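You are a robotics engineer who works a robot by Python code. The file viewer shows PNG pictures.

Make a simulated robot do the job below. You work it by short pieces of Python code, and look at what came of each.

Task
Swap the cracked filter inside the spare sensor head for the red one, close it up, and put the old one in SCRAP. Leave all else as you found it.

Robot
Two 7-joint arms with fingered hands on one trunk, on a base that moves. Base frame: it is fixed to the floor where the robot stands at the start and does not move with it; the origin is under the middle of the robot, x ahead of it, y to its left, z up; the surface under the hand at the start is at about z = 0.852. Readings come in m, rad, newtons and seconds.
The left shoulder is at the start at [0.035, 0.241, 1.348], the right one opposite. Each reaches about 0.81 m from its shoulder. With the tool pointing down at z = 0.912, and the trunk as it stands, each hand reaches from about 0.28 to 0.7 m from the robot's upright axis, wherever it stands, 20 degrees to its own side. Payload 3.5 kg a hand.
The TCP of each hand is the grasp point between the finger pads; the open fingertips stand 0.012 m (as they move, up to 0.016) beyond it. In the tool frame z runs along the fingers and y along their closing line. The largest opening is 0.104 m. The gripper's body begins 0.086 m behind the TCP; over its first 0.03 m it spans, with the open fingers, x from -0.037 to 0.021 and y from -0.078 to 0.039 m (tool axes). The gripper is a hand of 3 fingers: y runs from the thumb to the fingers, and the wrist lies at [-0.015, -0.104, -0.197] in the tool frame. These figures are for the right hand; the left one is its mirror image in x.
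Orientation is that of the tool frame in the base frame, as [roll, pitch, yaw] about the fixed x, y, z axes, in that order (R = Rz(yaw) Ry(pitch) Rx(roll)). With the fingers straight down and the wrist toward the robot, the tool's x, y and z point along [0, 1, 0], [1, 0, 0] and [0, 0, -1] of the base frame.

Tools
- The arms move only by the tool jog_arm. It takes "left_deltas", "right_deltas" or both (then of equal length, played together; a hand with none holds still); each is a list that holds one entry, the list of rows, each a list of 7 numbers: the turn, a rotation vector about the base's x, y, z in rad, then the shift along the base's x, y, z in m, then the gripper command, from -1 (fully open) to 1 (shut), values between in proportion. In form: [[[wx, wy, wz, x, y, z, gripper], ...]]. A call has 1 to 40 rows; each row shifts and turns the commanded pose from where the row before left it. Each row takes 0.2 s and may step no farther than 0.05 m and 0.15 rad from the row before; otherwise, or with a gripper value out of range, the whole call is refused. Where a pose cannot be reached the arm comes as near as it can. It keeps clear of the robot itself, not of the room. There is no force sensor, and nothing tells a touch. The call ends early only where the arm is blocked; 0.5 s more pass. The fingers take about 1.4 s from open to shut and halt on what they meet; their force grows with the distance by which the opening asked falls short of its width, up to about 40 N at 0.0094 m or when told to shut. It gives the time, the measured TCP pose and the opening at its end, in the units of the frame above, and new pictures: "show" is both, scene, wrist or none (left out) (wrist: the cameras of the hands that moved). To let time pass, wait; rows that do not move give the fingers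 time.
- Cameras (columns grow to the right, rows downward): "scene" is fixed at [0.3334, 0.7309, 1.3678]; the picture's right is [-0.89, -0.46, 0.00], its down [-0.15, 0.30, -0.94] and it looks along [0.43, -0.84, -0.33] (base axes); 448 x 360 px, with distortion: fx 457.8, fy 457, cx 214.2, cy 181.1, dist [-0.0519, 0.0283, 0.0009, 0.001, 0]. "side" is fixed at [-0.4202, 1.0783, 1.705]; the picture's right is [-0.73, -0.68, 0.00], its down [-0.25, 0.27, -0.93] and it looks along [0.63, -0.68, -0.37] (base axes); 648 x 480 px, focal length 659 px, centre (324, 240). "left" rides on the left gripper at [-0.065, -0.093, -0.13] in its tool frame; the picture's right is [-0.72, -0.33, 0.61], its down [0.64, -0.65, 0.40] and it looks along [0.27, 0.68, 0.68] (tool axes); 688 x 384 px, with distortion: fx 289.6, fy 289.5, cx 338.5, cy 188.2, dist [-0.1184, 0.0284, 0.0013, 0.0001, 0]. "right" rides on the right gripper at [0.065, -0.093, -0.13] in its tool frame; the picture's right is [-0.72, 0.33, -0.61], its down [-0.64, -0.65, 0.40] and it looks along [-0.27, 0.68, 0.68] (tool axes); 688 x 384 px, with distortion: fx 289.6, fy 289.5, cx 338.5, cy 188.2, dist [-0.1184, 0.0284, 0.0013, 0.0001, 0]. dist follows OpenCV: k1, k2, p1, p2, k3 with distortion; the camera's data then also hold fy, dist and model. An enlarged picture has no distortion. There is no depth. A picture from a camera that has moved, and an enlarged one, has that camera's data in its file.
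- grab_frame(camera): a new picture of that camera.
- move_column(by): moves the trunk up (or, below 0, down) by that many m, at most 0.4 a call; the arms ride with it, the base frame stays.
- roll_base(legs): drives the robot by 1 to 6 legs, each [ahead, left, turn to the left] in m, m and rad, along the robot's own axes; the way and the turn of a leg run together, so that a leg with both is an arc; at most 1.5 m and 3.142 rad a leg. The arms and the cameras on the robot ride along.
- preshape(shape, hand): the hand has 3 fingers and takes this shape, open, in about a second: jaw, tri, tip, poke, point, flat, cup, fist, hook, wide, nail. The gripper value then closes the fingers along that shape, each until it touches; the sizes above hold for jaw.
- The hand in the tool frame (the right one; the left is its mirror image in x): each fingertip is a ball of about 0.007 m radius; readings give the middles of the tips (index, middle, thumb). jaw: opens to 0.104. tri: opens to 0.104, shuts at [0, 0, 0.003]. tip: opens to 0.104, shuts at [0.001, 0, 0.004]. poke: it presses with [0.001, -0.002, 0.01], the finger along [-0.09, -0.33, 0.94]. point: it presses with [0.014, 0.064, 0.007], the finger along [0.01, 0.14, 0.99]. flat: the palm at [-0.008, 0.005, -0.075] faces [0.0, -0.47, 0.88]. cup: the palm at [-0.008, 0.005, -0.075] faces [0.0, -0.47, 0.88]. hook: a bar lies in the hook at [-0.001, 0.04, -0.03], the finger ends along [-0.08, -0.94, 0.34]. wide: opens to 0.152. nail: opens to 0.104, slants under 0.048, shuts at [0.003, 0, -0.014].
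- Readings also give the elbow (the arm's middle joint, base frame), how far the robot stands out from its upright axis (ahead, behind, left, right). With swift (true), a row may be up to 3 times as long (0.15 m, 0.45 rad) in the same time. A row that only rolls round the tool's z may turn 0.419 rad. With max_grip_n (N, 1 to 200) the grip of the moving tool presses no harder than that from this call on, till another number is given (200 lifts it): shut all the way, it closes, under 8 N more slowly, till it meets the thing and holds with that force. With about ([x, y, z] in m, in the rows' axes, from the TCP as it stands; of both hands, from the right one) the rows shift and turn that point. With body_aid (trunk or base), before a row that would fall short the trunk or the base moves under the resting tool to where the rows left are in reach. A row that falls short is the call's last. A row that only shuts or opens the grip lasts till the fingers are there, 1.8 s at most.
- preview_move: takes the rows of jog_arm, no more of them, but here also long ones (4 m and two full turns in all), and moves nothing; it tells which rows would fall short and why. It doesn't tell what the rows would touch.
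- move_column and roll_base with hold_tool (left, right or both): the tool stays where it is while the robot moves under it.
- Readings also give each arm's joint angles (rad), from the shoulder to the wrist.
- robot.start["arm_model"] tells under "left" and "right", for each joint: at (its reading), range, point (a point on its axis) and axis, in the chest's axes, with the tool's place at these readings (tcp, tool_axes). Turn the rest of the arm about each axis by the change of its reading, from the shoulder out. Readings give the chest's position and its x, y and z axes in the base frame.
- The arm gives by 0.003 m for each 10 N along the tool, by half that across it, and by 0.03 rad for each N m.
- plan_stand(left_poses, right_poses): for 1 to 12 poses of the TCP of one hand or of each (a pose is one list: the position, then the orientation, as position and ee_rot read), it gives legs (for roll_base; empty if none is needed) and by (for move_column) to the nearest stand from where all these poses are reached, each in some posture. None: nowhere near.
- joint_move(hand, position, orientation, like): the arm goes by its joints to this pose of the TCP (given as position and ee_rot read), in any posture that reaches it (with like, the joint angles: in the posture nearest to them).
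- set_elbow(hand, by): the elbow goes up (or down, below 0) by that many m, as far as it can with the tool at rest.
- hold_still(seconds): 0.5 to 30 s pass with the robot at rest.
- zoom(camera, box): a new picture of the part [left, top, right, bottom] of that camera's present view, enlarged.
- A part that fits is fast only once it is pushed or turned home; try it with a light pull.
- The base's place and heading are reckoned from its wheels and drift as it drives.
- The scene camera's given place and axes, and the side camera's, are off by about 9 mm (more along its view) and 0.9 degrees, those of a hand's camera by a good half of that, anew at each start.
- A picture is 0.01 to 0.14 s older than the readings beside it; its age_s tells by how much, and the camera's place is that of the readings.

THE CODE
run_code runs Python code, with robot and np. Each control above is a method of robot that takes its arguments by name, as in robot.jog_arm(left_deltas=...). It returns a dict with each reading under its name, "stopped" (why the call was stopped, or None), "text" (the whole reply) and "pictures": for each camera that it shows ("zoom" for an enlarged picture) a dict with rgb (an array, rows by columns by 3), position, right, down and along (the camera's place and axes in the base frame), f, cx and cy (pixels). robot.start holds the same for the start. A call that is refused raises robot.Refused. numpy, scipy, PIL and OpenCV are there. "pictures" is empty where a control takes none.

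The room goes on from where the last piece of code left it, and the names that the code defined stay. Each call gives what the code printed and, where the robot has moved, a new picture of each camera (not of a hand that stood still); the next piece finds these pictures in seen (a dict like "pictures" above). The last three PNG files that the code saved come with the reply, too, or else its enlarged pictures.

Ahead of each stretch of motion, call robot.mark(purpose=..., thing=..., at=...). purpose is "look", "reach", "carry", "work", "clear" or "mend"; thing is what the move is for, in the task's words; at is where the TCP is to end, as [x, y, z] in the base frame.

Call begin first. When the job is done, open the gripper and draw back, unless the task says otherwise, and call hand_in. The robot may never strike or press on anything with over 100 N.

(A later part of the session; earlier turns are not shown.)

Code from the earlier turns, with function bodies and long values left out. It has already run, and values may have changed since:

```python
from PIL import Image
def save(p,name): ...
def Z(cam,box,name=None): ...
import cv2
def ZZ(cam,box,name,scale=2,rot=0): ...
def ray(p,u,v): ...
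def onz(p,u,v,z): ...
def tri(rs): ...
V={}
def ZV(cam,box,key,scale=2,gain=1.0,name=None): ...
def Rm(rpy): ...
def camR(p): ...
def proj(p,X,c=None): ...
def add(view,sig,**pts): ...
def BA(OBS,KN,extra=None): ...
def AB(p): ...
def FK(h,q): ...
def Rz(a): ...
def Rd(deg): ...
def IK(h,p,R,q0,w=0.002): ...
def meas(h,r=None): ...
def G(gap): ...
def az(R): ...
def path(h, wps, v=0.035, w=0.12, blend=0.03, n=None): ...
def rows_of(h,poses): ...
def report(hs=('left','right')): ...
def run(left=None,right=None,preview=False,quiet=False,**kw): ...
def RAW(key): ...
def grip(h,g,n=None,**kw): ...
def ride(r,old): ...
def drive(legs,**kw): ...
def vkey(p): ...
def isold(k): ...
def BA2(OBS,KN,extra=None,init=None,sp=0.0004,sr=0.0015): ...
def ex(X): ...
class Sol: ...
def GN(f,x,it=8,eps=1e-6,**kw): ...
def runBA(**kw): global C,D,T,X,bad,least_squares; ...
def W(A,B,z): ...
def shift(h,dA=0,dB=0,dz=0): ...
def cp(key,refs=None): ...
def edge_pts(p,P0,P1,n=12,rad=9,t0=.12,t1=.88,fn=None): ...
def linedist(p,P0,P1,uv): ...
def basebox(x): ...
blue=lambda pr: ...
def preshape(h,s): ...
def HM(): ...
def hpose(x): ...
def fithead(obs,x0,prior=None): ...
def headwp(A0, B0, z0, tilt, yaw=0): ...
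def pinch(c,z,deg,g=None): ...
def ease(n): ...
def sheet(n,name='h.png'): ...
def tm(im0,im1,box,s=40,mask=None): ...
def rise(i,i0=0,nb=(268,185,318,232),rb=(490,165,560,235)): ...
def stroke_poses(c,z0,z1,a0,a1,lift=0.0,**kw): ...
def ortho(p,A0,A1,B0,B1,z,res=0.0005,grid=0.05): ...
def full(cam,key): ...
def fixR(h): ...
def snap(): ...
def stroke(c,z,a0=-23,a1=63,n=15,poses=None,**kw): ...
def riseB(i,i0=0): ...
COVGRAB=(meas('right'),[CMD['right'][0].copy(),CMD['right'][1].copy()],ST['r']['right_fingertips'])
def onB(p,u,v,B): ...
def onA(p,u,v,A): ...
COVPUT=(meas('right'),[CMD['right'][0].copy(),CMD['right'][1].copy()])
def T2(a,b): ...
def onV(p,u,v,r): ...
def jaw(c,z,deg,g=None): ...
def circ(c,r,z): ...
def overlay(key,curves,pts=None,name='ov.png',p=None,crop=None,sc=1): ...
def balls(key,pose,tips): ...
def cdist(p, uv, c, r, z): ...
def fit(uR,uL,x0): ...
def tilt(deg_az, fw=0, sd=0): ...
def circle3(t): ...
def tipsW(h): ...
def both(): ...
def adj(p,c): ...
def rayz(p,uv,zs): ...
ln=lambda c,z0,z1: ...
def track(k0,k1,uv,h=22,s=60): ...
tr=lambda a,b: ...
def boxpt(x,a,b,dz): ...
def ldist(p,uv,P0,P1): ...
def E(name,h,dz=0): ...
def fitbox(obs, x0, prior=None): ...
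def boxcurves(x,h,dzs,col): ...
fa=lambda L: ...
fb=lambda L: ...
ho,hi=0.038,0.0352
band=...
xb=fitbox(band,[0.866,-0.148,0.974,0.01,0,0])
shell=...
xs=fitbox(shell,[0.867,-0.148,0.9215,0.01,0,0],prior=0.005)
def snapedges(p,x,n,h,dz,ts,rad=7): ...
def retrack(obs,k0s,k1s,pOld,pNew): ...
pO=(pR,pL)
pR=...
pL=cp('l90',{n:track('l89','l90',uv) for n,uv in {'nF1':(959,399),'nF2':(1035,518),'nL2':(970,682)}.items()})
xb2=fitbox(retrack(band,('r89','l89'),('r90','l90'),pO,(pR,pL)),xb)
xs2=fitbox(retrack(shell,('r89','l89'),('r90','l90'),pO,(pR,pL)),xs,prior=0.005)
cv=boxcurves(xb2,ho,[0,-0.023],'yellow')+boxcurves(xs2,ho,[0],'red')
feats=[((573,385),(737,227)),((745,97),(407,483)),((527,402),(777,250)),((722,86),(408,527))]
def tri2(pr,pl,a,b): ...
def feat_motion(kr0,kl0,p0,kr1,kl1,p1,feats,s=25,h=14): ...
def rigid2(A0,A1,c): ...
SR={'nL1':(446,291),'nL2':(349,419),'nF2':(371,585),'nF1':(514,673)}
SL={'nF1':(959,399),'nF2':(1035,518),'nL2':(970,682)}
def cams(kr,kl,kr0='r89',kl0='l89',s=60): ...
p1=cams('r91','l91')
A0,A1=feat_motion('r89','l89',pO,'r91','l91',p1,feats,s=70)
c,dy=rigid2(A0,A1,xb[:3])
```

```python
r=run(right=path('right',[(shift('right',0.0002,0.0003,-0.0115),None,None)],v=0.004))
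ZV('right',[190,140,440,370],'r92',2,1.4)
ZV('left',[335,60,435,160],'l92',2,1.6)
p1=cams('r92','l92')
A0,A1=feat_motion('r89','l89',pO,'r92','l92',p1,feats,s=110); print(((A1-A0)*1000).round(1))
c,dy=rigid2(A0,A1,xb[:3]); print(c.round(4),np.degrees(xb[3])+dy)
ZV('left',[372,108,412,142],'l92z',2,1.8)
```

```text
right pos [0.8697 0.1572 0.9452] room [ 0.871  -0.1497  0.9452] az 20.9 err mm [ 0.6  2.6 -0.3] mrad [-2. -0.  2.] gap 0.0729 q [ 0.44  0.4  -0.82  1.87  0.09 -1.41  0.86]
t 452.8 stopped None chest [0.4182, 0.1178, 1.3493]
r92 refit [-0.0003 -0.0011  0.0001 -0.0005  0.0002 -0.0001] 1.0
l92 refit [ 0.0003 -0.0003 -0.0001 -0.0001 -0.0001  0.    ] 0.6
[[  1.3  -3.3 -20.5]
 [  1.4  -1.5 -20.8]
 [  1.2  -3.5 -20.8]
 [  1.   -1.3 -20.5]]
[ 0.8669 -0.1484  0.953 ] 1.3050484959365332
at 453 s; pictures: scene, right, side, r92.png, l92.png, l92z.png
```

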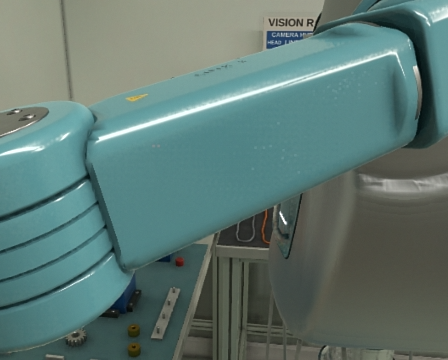

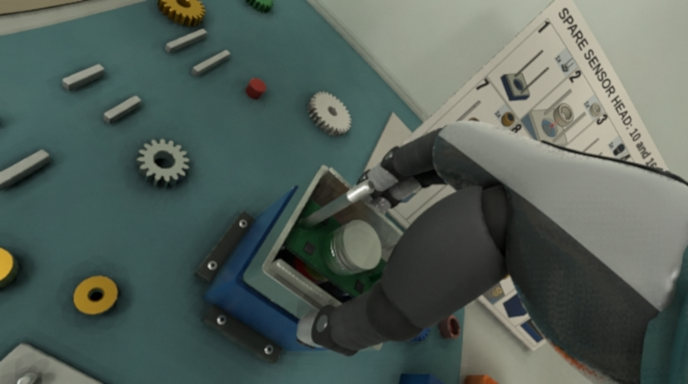

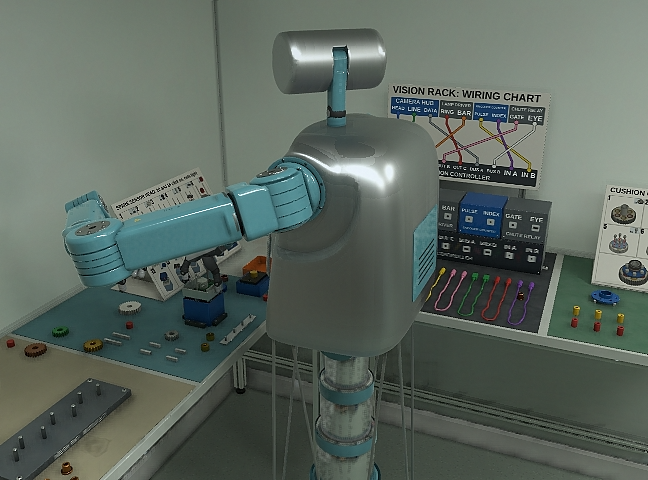

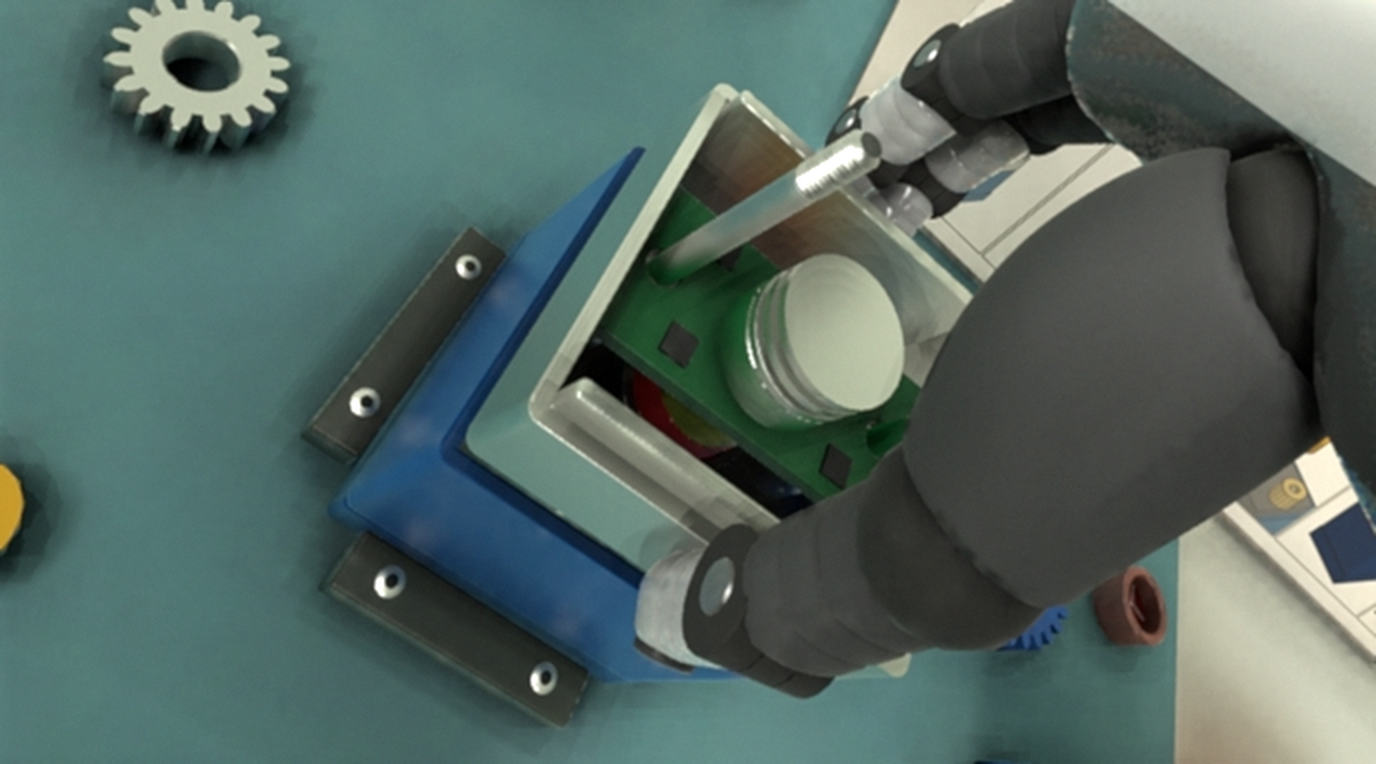

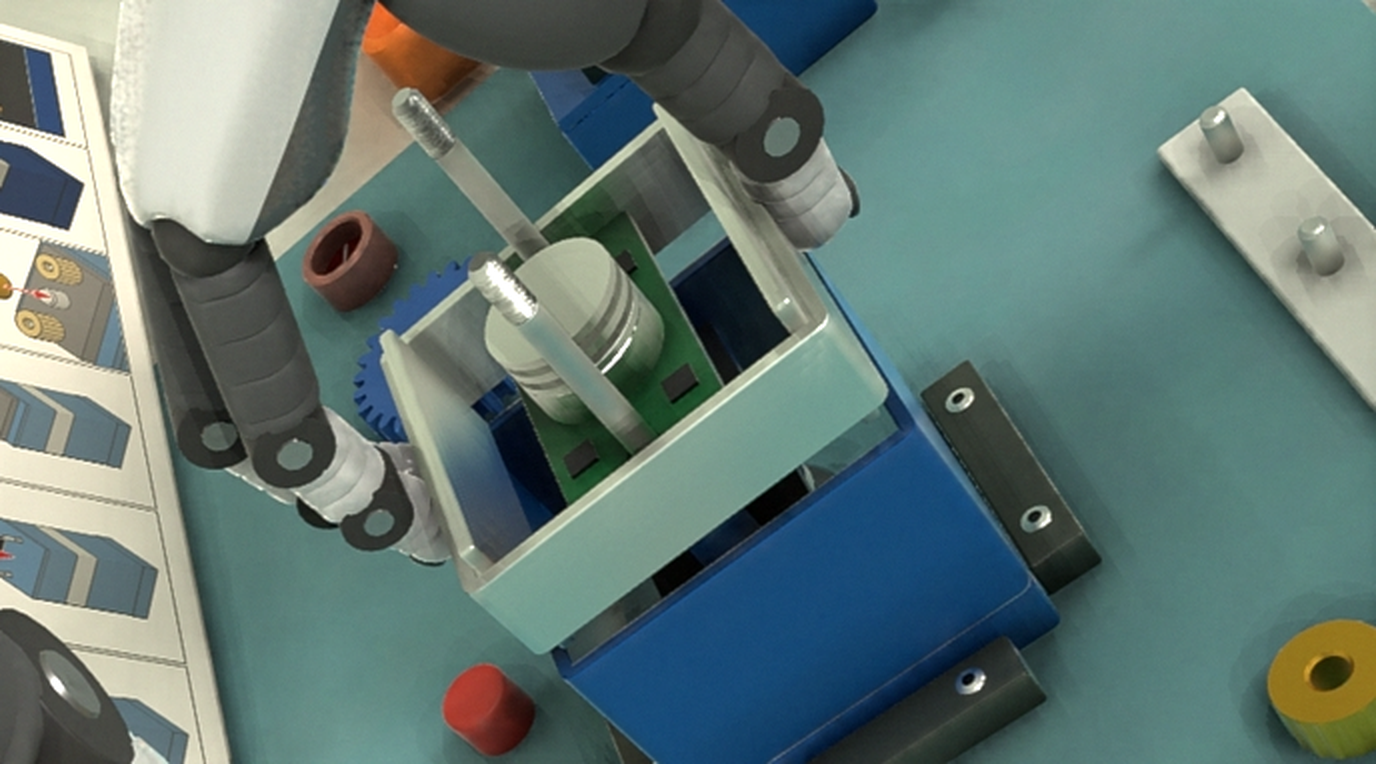

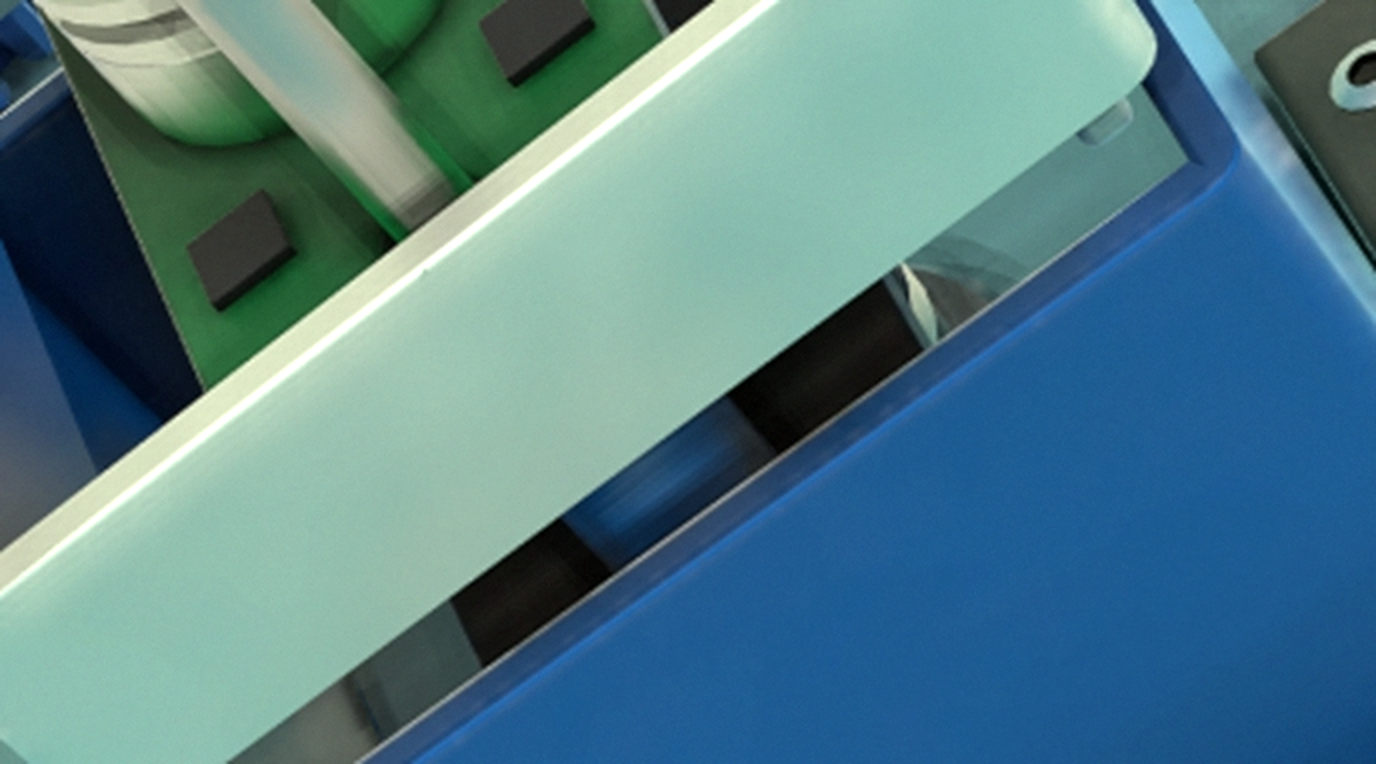

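```python
r=run(right=path('right',[(shift('right',-0.0004,0.0002,-0.006),None,None)],v=0.002))
ZV('right',[190,140,440,370],'r93',2,1.4)
ZV('left',[335,60,435,160],'l93',2,1.6)
p1=cams('r93','l93',s=70)
A0,A1=feat_motion('r89','l89',pO,'r93','l93',p1,feats,s=120); print(((A1-A0)*1000).round(1))
c,dy=rigid2(A0,A1,xb[:3]); print(c.round(4),np.degrees(xb[3])+dy)
```

```text
right pos [0.8686 0.1576 0.9391] room [ 0.8701 -0.149   0.9391] az 20.9 err mm [-0.   3.  -0.4] mrad [-3.  2.  2.] gap 0.0727 q [ 0.44  0.4  -0.82  1.86  0.08 -1.39  0.86]
t 454.0 stopped None chest [0.4182, 0.1177, 1.3493]
r93 refit [ 0.0005  0.0003 -0.0002  0.0002 -0.0002  0.0001] 0.4
l93 refit [ 0.0003 -0.0003 -0.0001 -0.0001 -0.0001  0.    ] 0.6
[[  0.3  -3.1 -27.6]
 [  0.3  -0.6 -28.2]
 [  0.2  -3.3 -27.7]
 [  0.2  -0.5 -28.2]]
[ 0.8663 -0.1479  0.9457] 1.8196532987365392
at 454 s; pictures: scene, right, side, r93.png, l93.png
```

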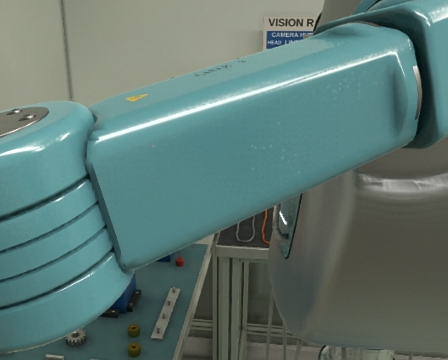

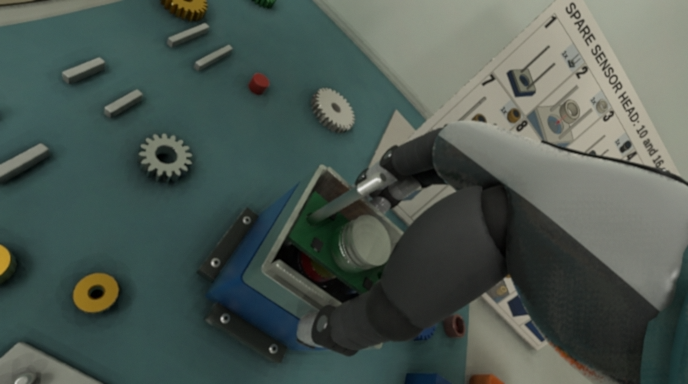

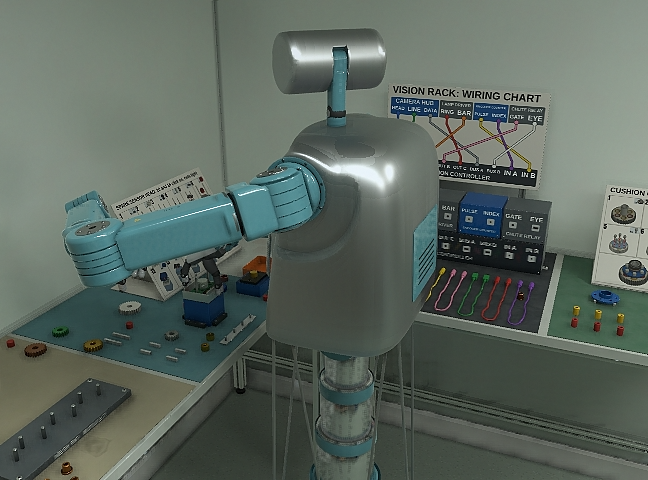

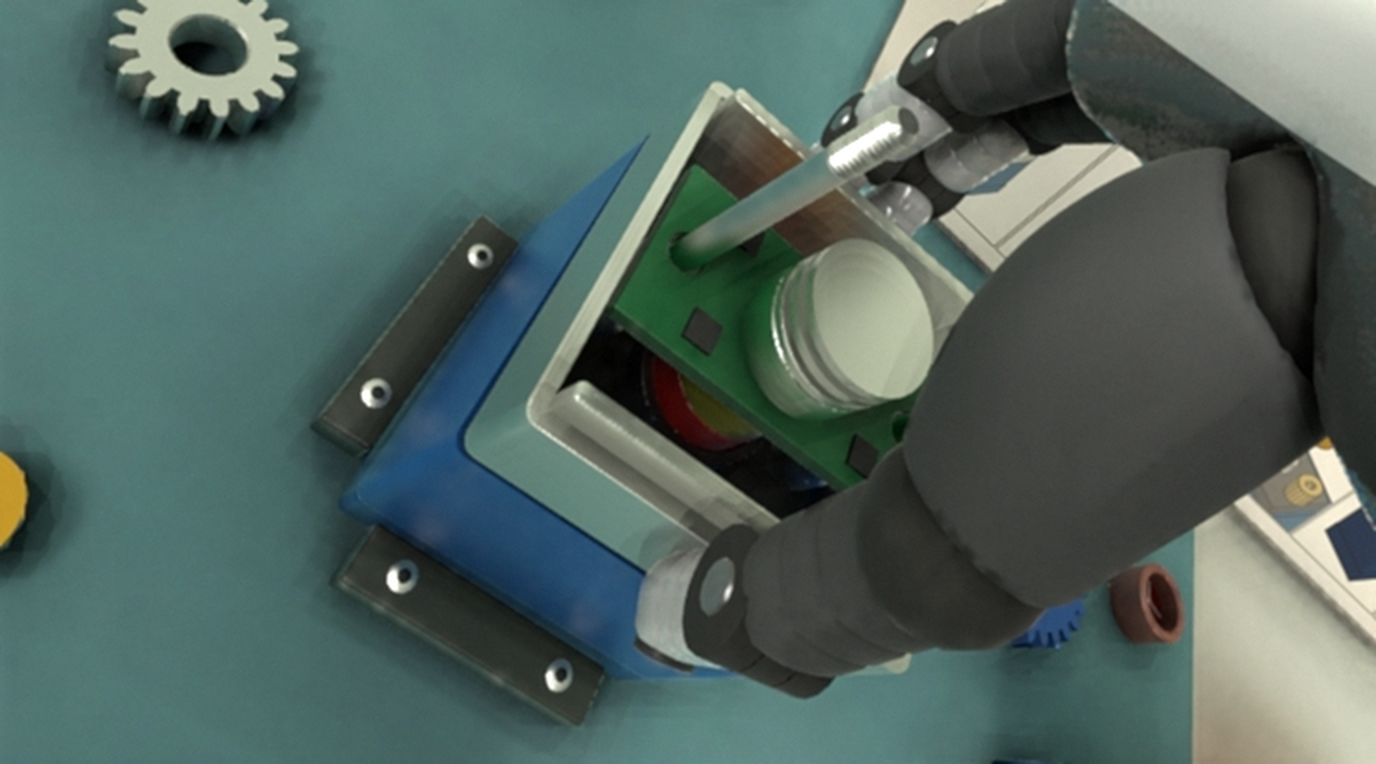

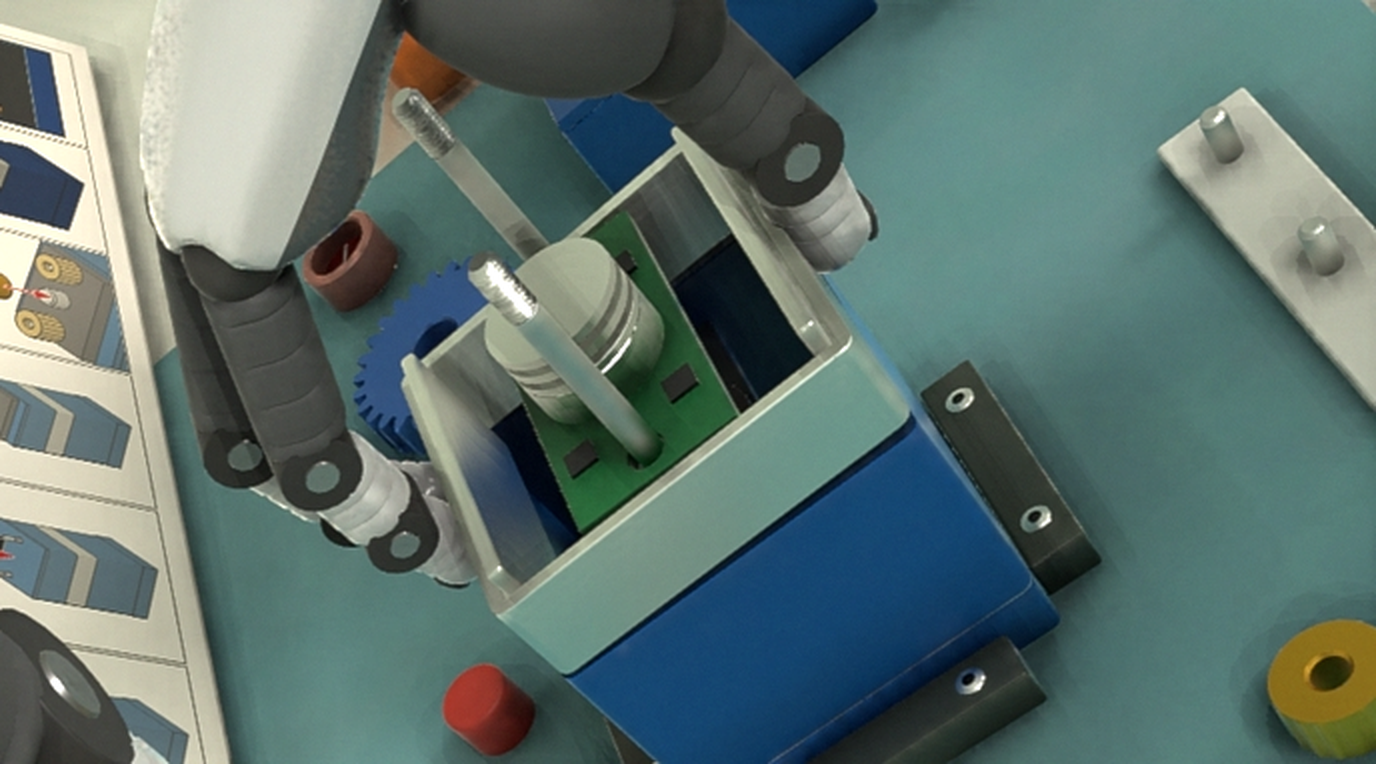

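```python
r=run(right=path('right',[(shift('right',0,0,-0.003),None,None)],v=0.002))
robot.mark(purpose='clear',thing='band of the sensor head',at=[float(x) for x in shift('right',0,0,0.09)])
r=grip('right',G(0.098))
ZV('right',[190,140,440,370],'r94',2,1.4)
ZV('left',[335,60,435,160],'l94',2,1.6)
print(COVGRAB,COVPUT)
Image.fromarray(V['r32']['rgb']).save('a.png'); print(V['r32']['f'],V['r32']['cx'],V['r32']['cy'])
```

```text
right pos [0.8687 0.1571 0.9367] room [ 0.87   -0.1495  0.9367] az 20.9 err mm [0.1 2.5 0.2] mrad [-0.  1.  2.] gap 0.0731 q [ 0.44  0.4  -0.82  1.85  0.08 -1.39  0.86]
t 454.9 stopped None chest [0.418, 0.1177, 1.3493]
right pos [0.8675 0.1571 0.9355] room [ 0.8689 -0.1491  0.9355] az 20.9 err mm [-1.1  2.5 -1. ] mrad [-0.  1.  2.] gap 0.0967 q [ 0.44  0.4  -0.82  1.85  0.08 -1.38  0.86]
t 456.3 stopped None chest [0.4181, 0.1177, 1.3493]
tips [[0.006, 0.0542, 0.0037], [-0.0114, 0.056, 0.0036], [-0.0001, -0.0567, 0.0015]]
((array([0.8649, 0.1592, 0.968 ]), array([[-0.3534,  0.9355, -0.0018],
       [ 0.9355,  0.3534,  0.0004],
       [ 0.001 , -0.0016, -1.    ]])), [array([0.867 , 0.155 , 0.9687]), array([[-0.3547,  0.935 ,  0.    ],
       [ 0.935 ,  0.3547,  0.    ],
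       [ 0.    ,  0.    , -1.    ]])], [[0.0062, 0.0434, 0.0044], [-0.0114, 0.0444, 0.004], [-0.0002, -0.0444, 0.003]]) ((array([ 0.8973, -0.0438,  0.8784]), array([[-0.3515,  0.9362, -0.0018],
       [ 0.9362,  0.3515,  0.0004],
       [ 0.001 , -0.0016, -1.    ]])), [array([ 0.8994, -0.0479,  0.879 ]), array([[-0.3547,  0.935 ,  0.    ],
       [ 0.935 ,  0.3547,  0.    ],
       [ 0.    ,  0.    , -1.    ]])])
953.0 736.8 198.2
at 456 s; pictures: scene, right, side, r94.png, l94.png, a.png
```

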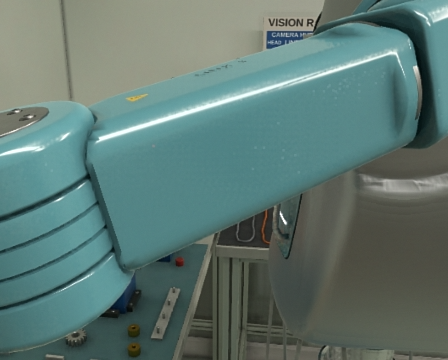

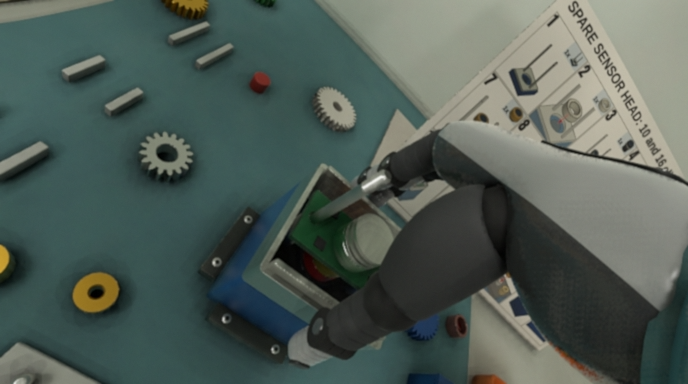

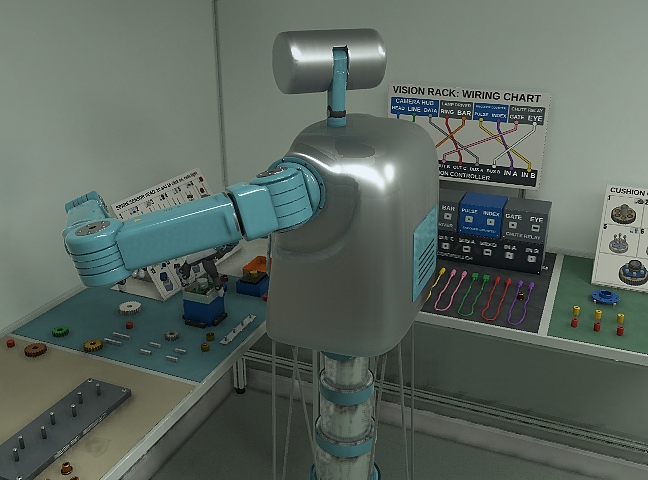

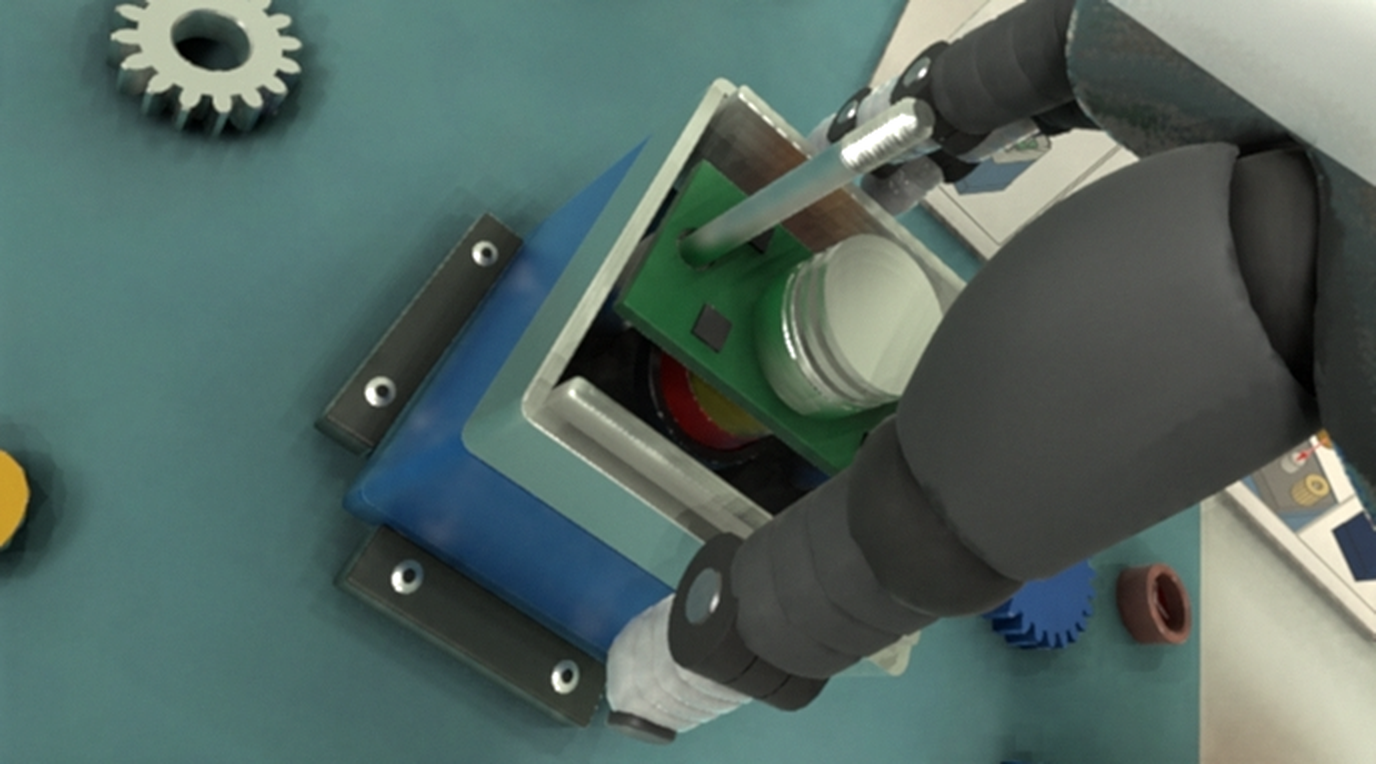

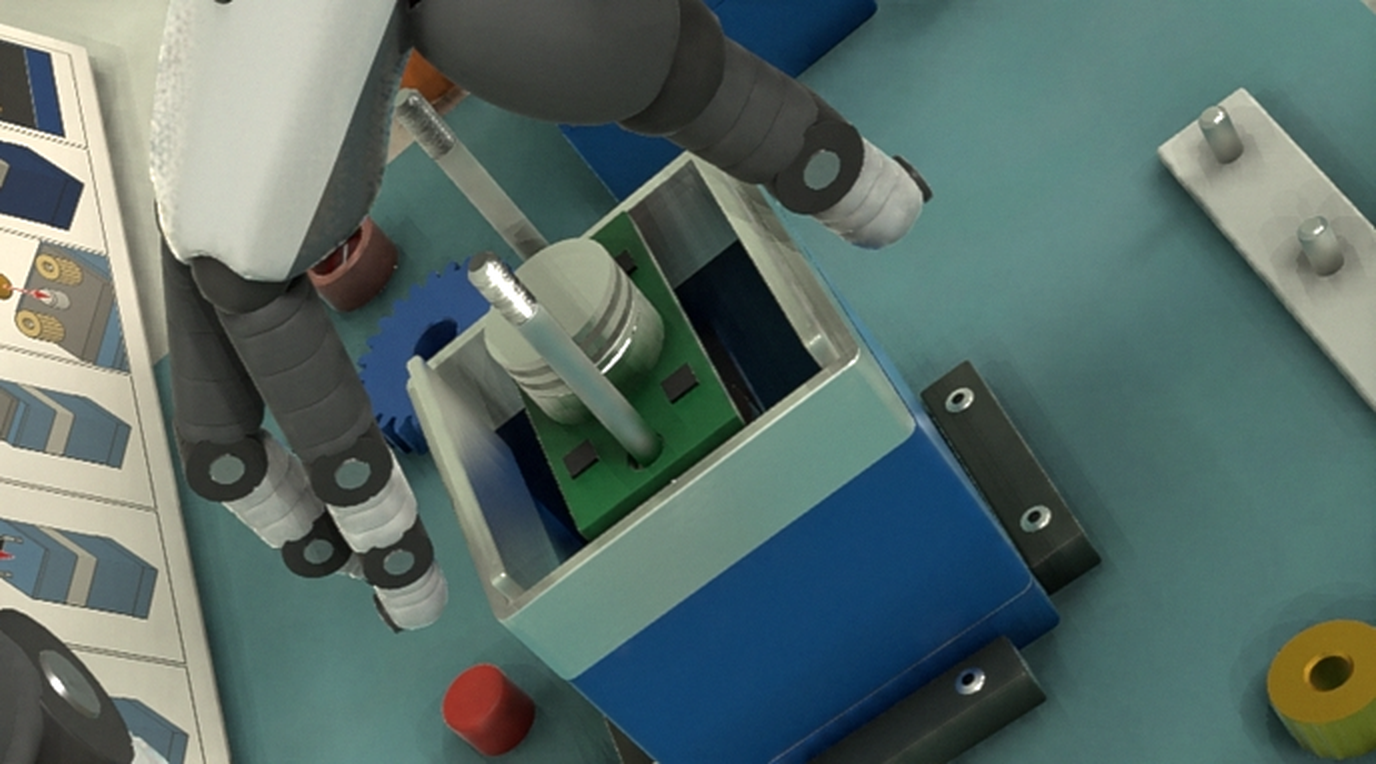

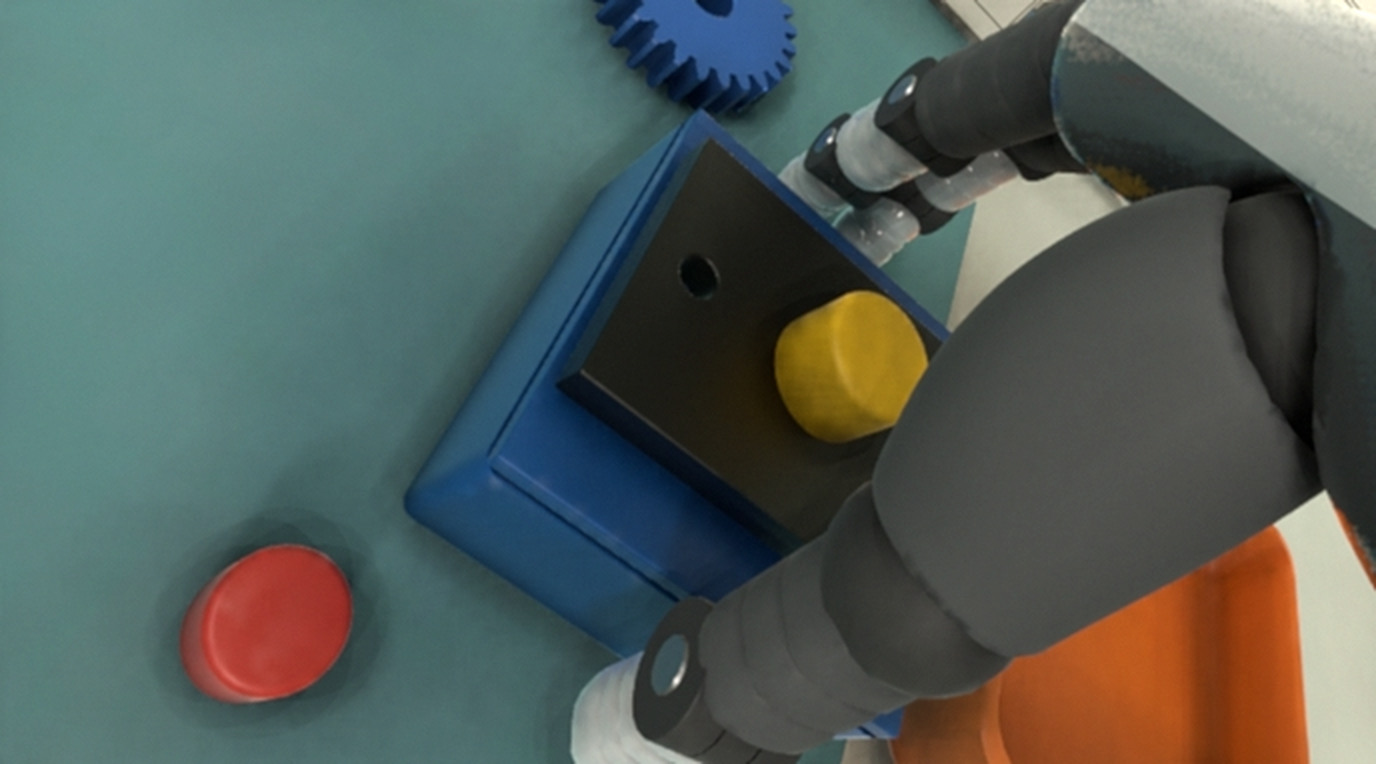

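```python
pc_,Rc_=COVPUT[1]
robot.mark(purpose='reach',thing='cover of the sensor head',at=[float(x) for x in pc_])
wps=[(shift('right',0,0,0.03),None,None),(shift('right',0,0,0.088),Rc_,None),(W(0.85,-0.24,1.022),None,None),(pc_+[0,0,0.08],None,None),(pc_+[0,0,0.03],None,None)]
ps=path('right',wps,v=[0.018,0.025,0.03,0.033,0.022])
print(np.array([AB(p[0]) for p in ps]).round(3))
r=run(right=ps)
ZV('right',[180,130,450,360],'r95',2,1.5)
ZV('left',[335,60,435,160],'l95',2,1.6)
```

```text
[[ 0.869 -0.152  0.942]
 [ 0.869 -0.152  0.958]
 [ 0.869 -0.152  0.979]
 [ 0.869 -0.152  1.004]
 [ 0.867 -0.161  1.021]
 [ 0.862 -0.185  1.024]
 [ 0.856 -0.214  1.023]
 [ 0.85  -0.243  1.018]
 [ 0.844 -0.271  1.005]
 [ 0.839 -0.299  0.989]
 [ 0.834 -0.327  0.973]
 [ 0.83  -0.348  0.956]
 [ 0.829 -0.353  0.935]
 [ 0.829 -0.353  0.916]
 [ 0.829 -0.353  0.909]]
right pos [ 0.8992 -0.0439  0.9083] room [ 0.83   -0.3488  0.9083] az 20.9 err mm [-0.2  4.  -0.7] mrad [-0.  1.  3.] gap 0.0967 q [ 0.07  0.89 -0.47  1.94  0.38 -0.96  0.7 ]
t 459.6 stopped None chest [0.4182, 0.1178, 1.3492]
at 460 s; pictures: scene, right, side, r95.png, l95.png
```

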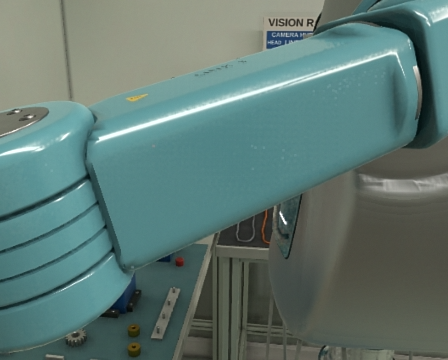

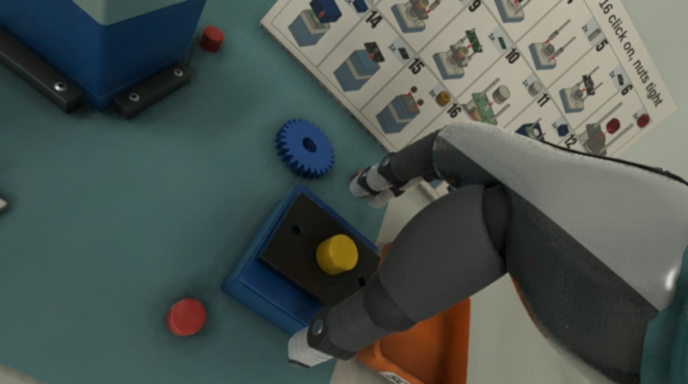

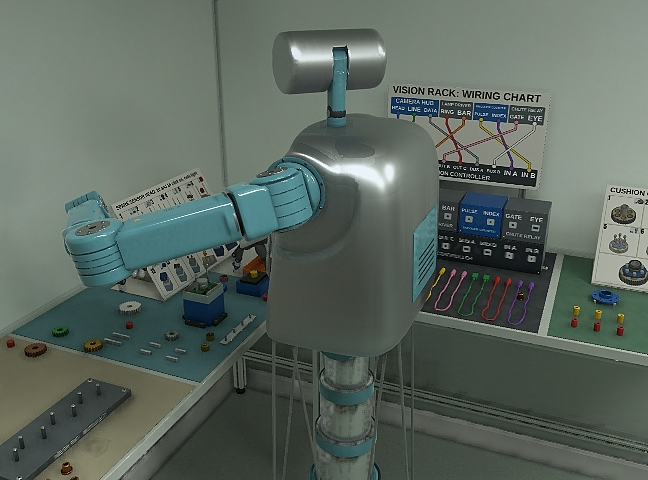

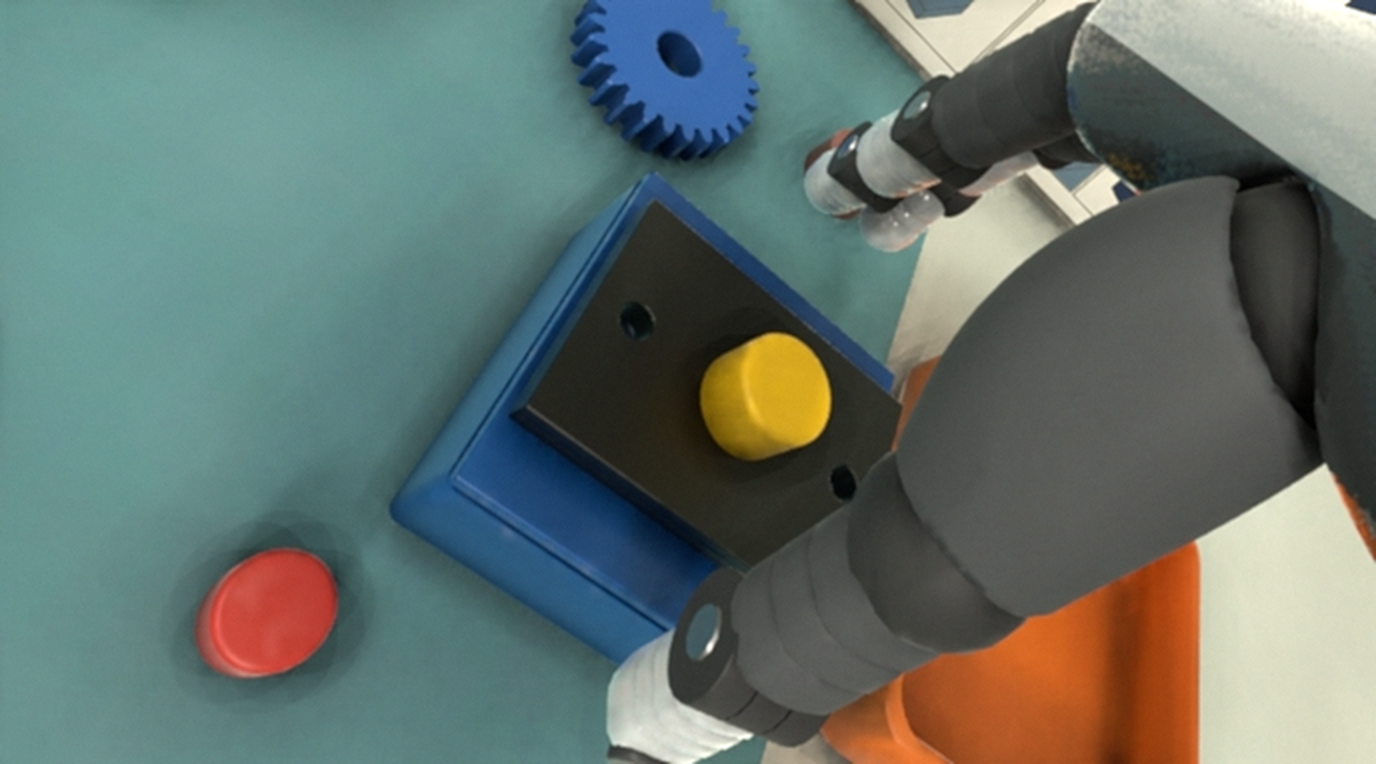

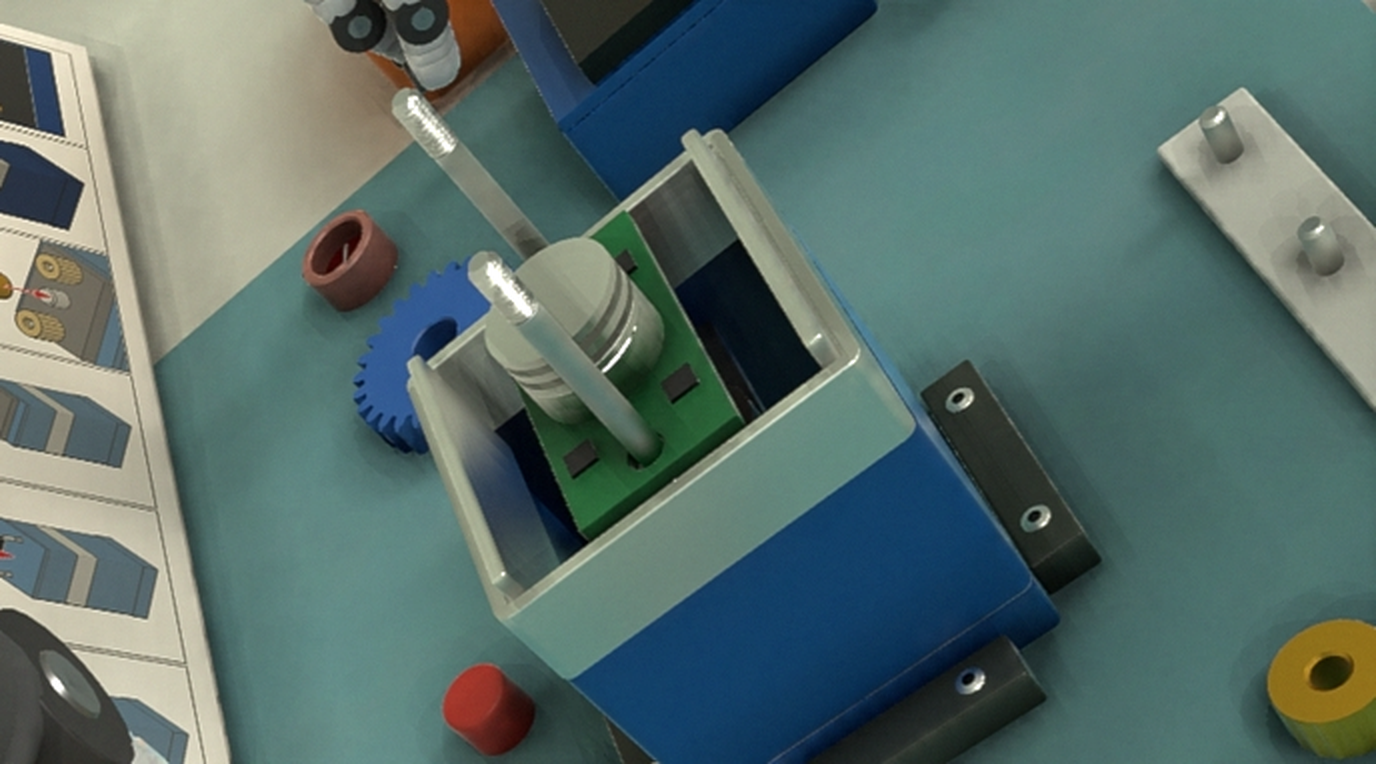

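```python
p=cp('r95')
h1,h2=onz(p,637,321,0.8943),onz(p,844,483,0.8943); print(AB(h1).round(4),AB(h2).round(4),np.linalg.norm(h1-h2),np.degrees(np.arctan2(*(AB(h2)-AB(h1))[:2]*[1,-1])))
for n,uv in {'FL':(451,480),'BL':(653,171),'BR':(894,377),'Fmid':(668,628)}.items(): print(n,AB(onz(p,*uv,0.8865)).round(4))
for n,uv in {'FL':(527,407),'BL':(656,200),'BR':(902,405)}.items(): print('plate',n,AB(onz(p,*uv,0.8943)).round(4))
Image.fromarray(V['r28']['rgb']).save('a.png');Image.fromarray(V['r29']['rgb']).save('b.png');Image.fromarray(V['l30']['rgb']).save('c.png')
```

```text
[ 0.8292 -0.3231  0.8943] [ 0.8301 -0.379   0.8943] 0.055911644550216875 0.9219025778399573
FL [ 0.7889 -0.3119  0.8865]
BL [ 0.8671 -0.3112  0.8865]
BR [ 0.8679 -0.3889  0.8865]
Fmid [ 0.7893 -0.3585  0.8865]
plate FL [ 0.8027 -0.3141  0.8943]
plate BL [ 0.8548 -0.3135  0.8943]
plate BR [ 0.8562 -0.3876  0.8943]
at 460 s; pictures: a.png, b.png, c.png
```

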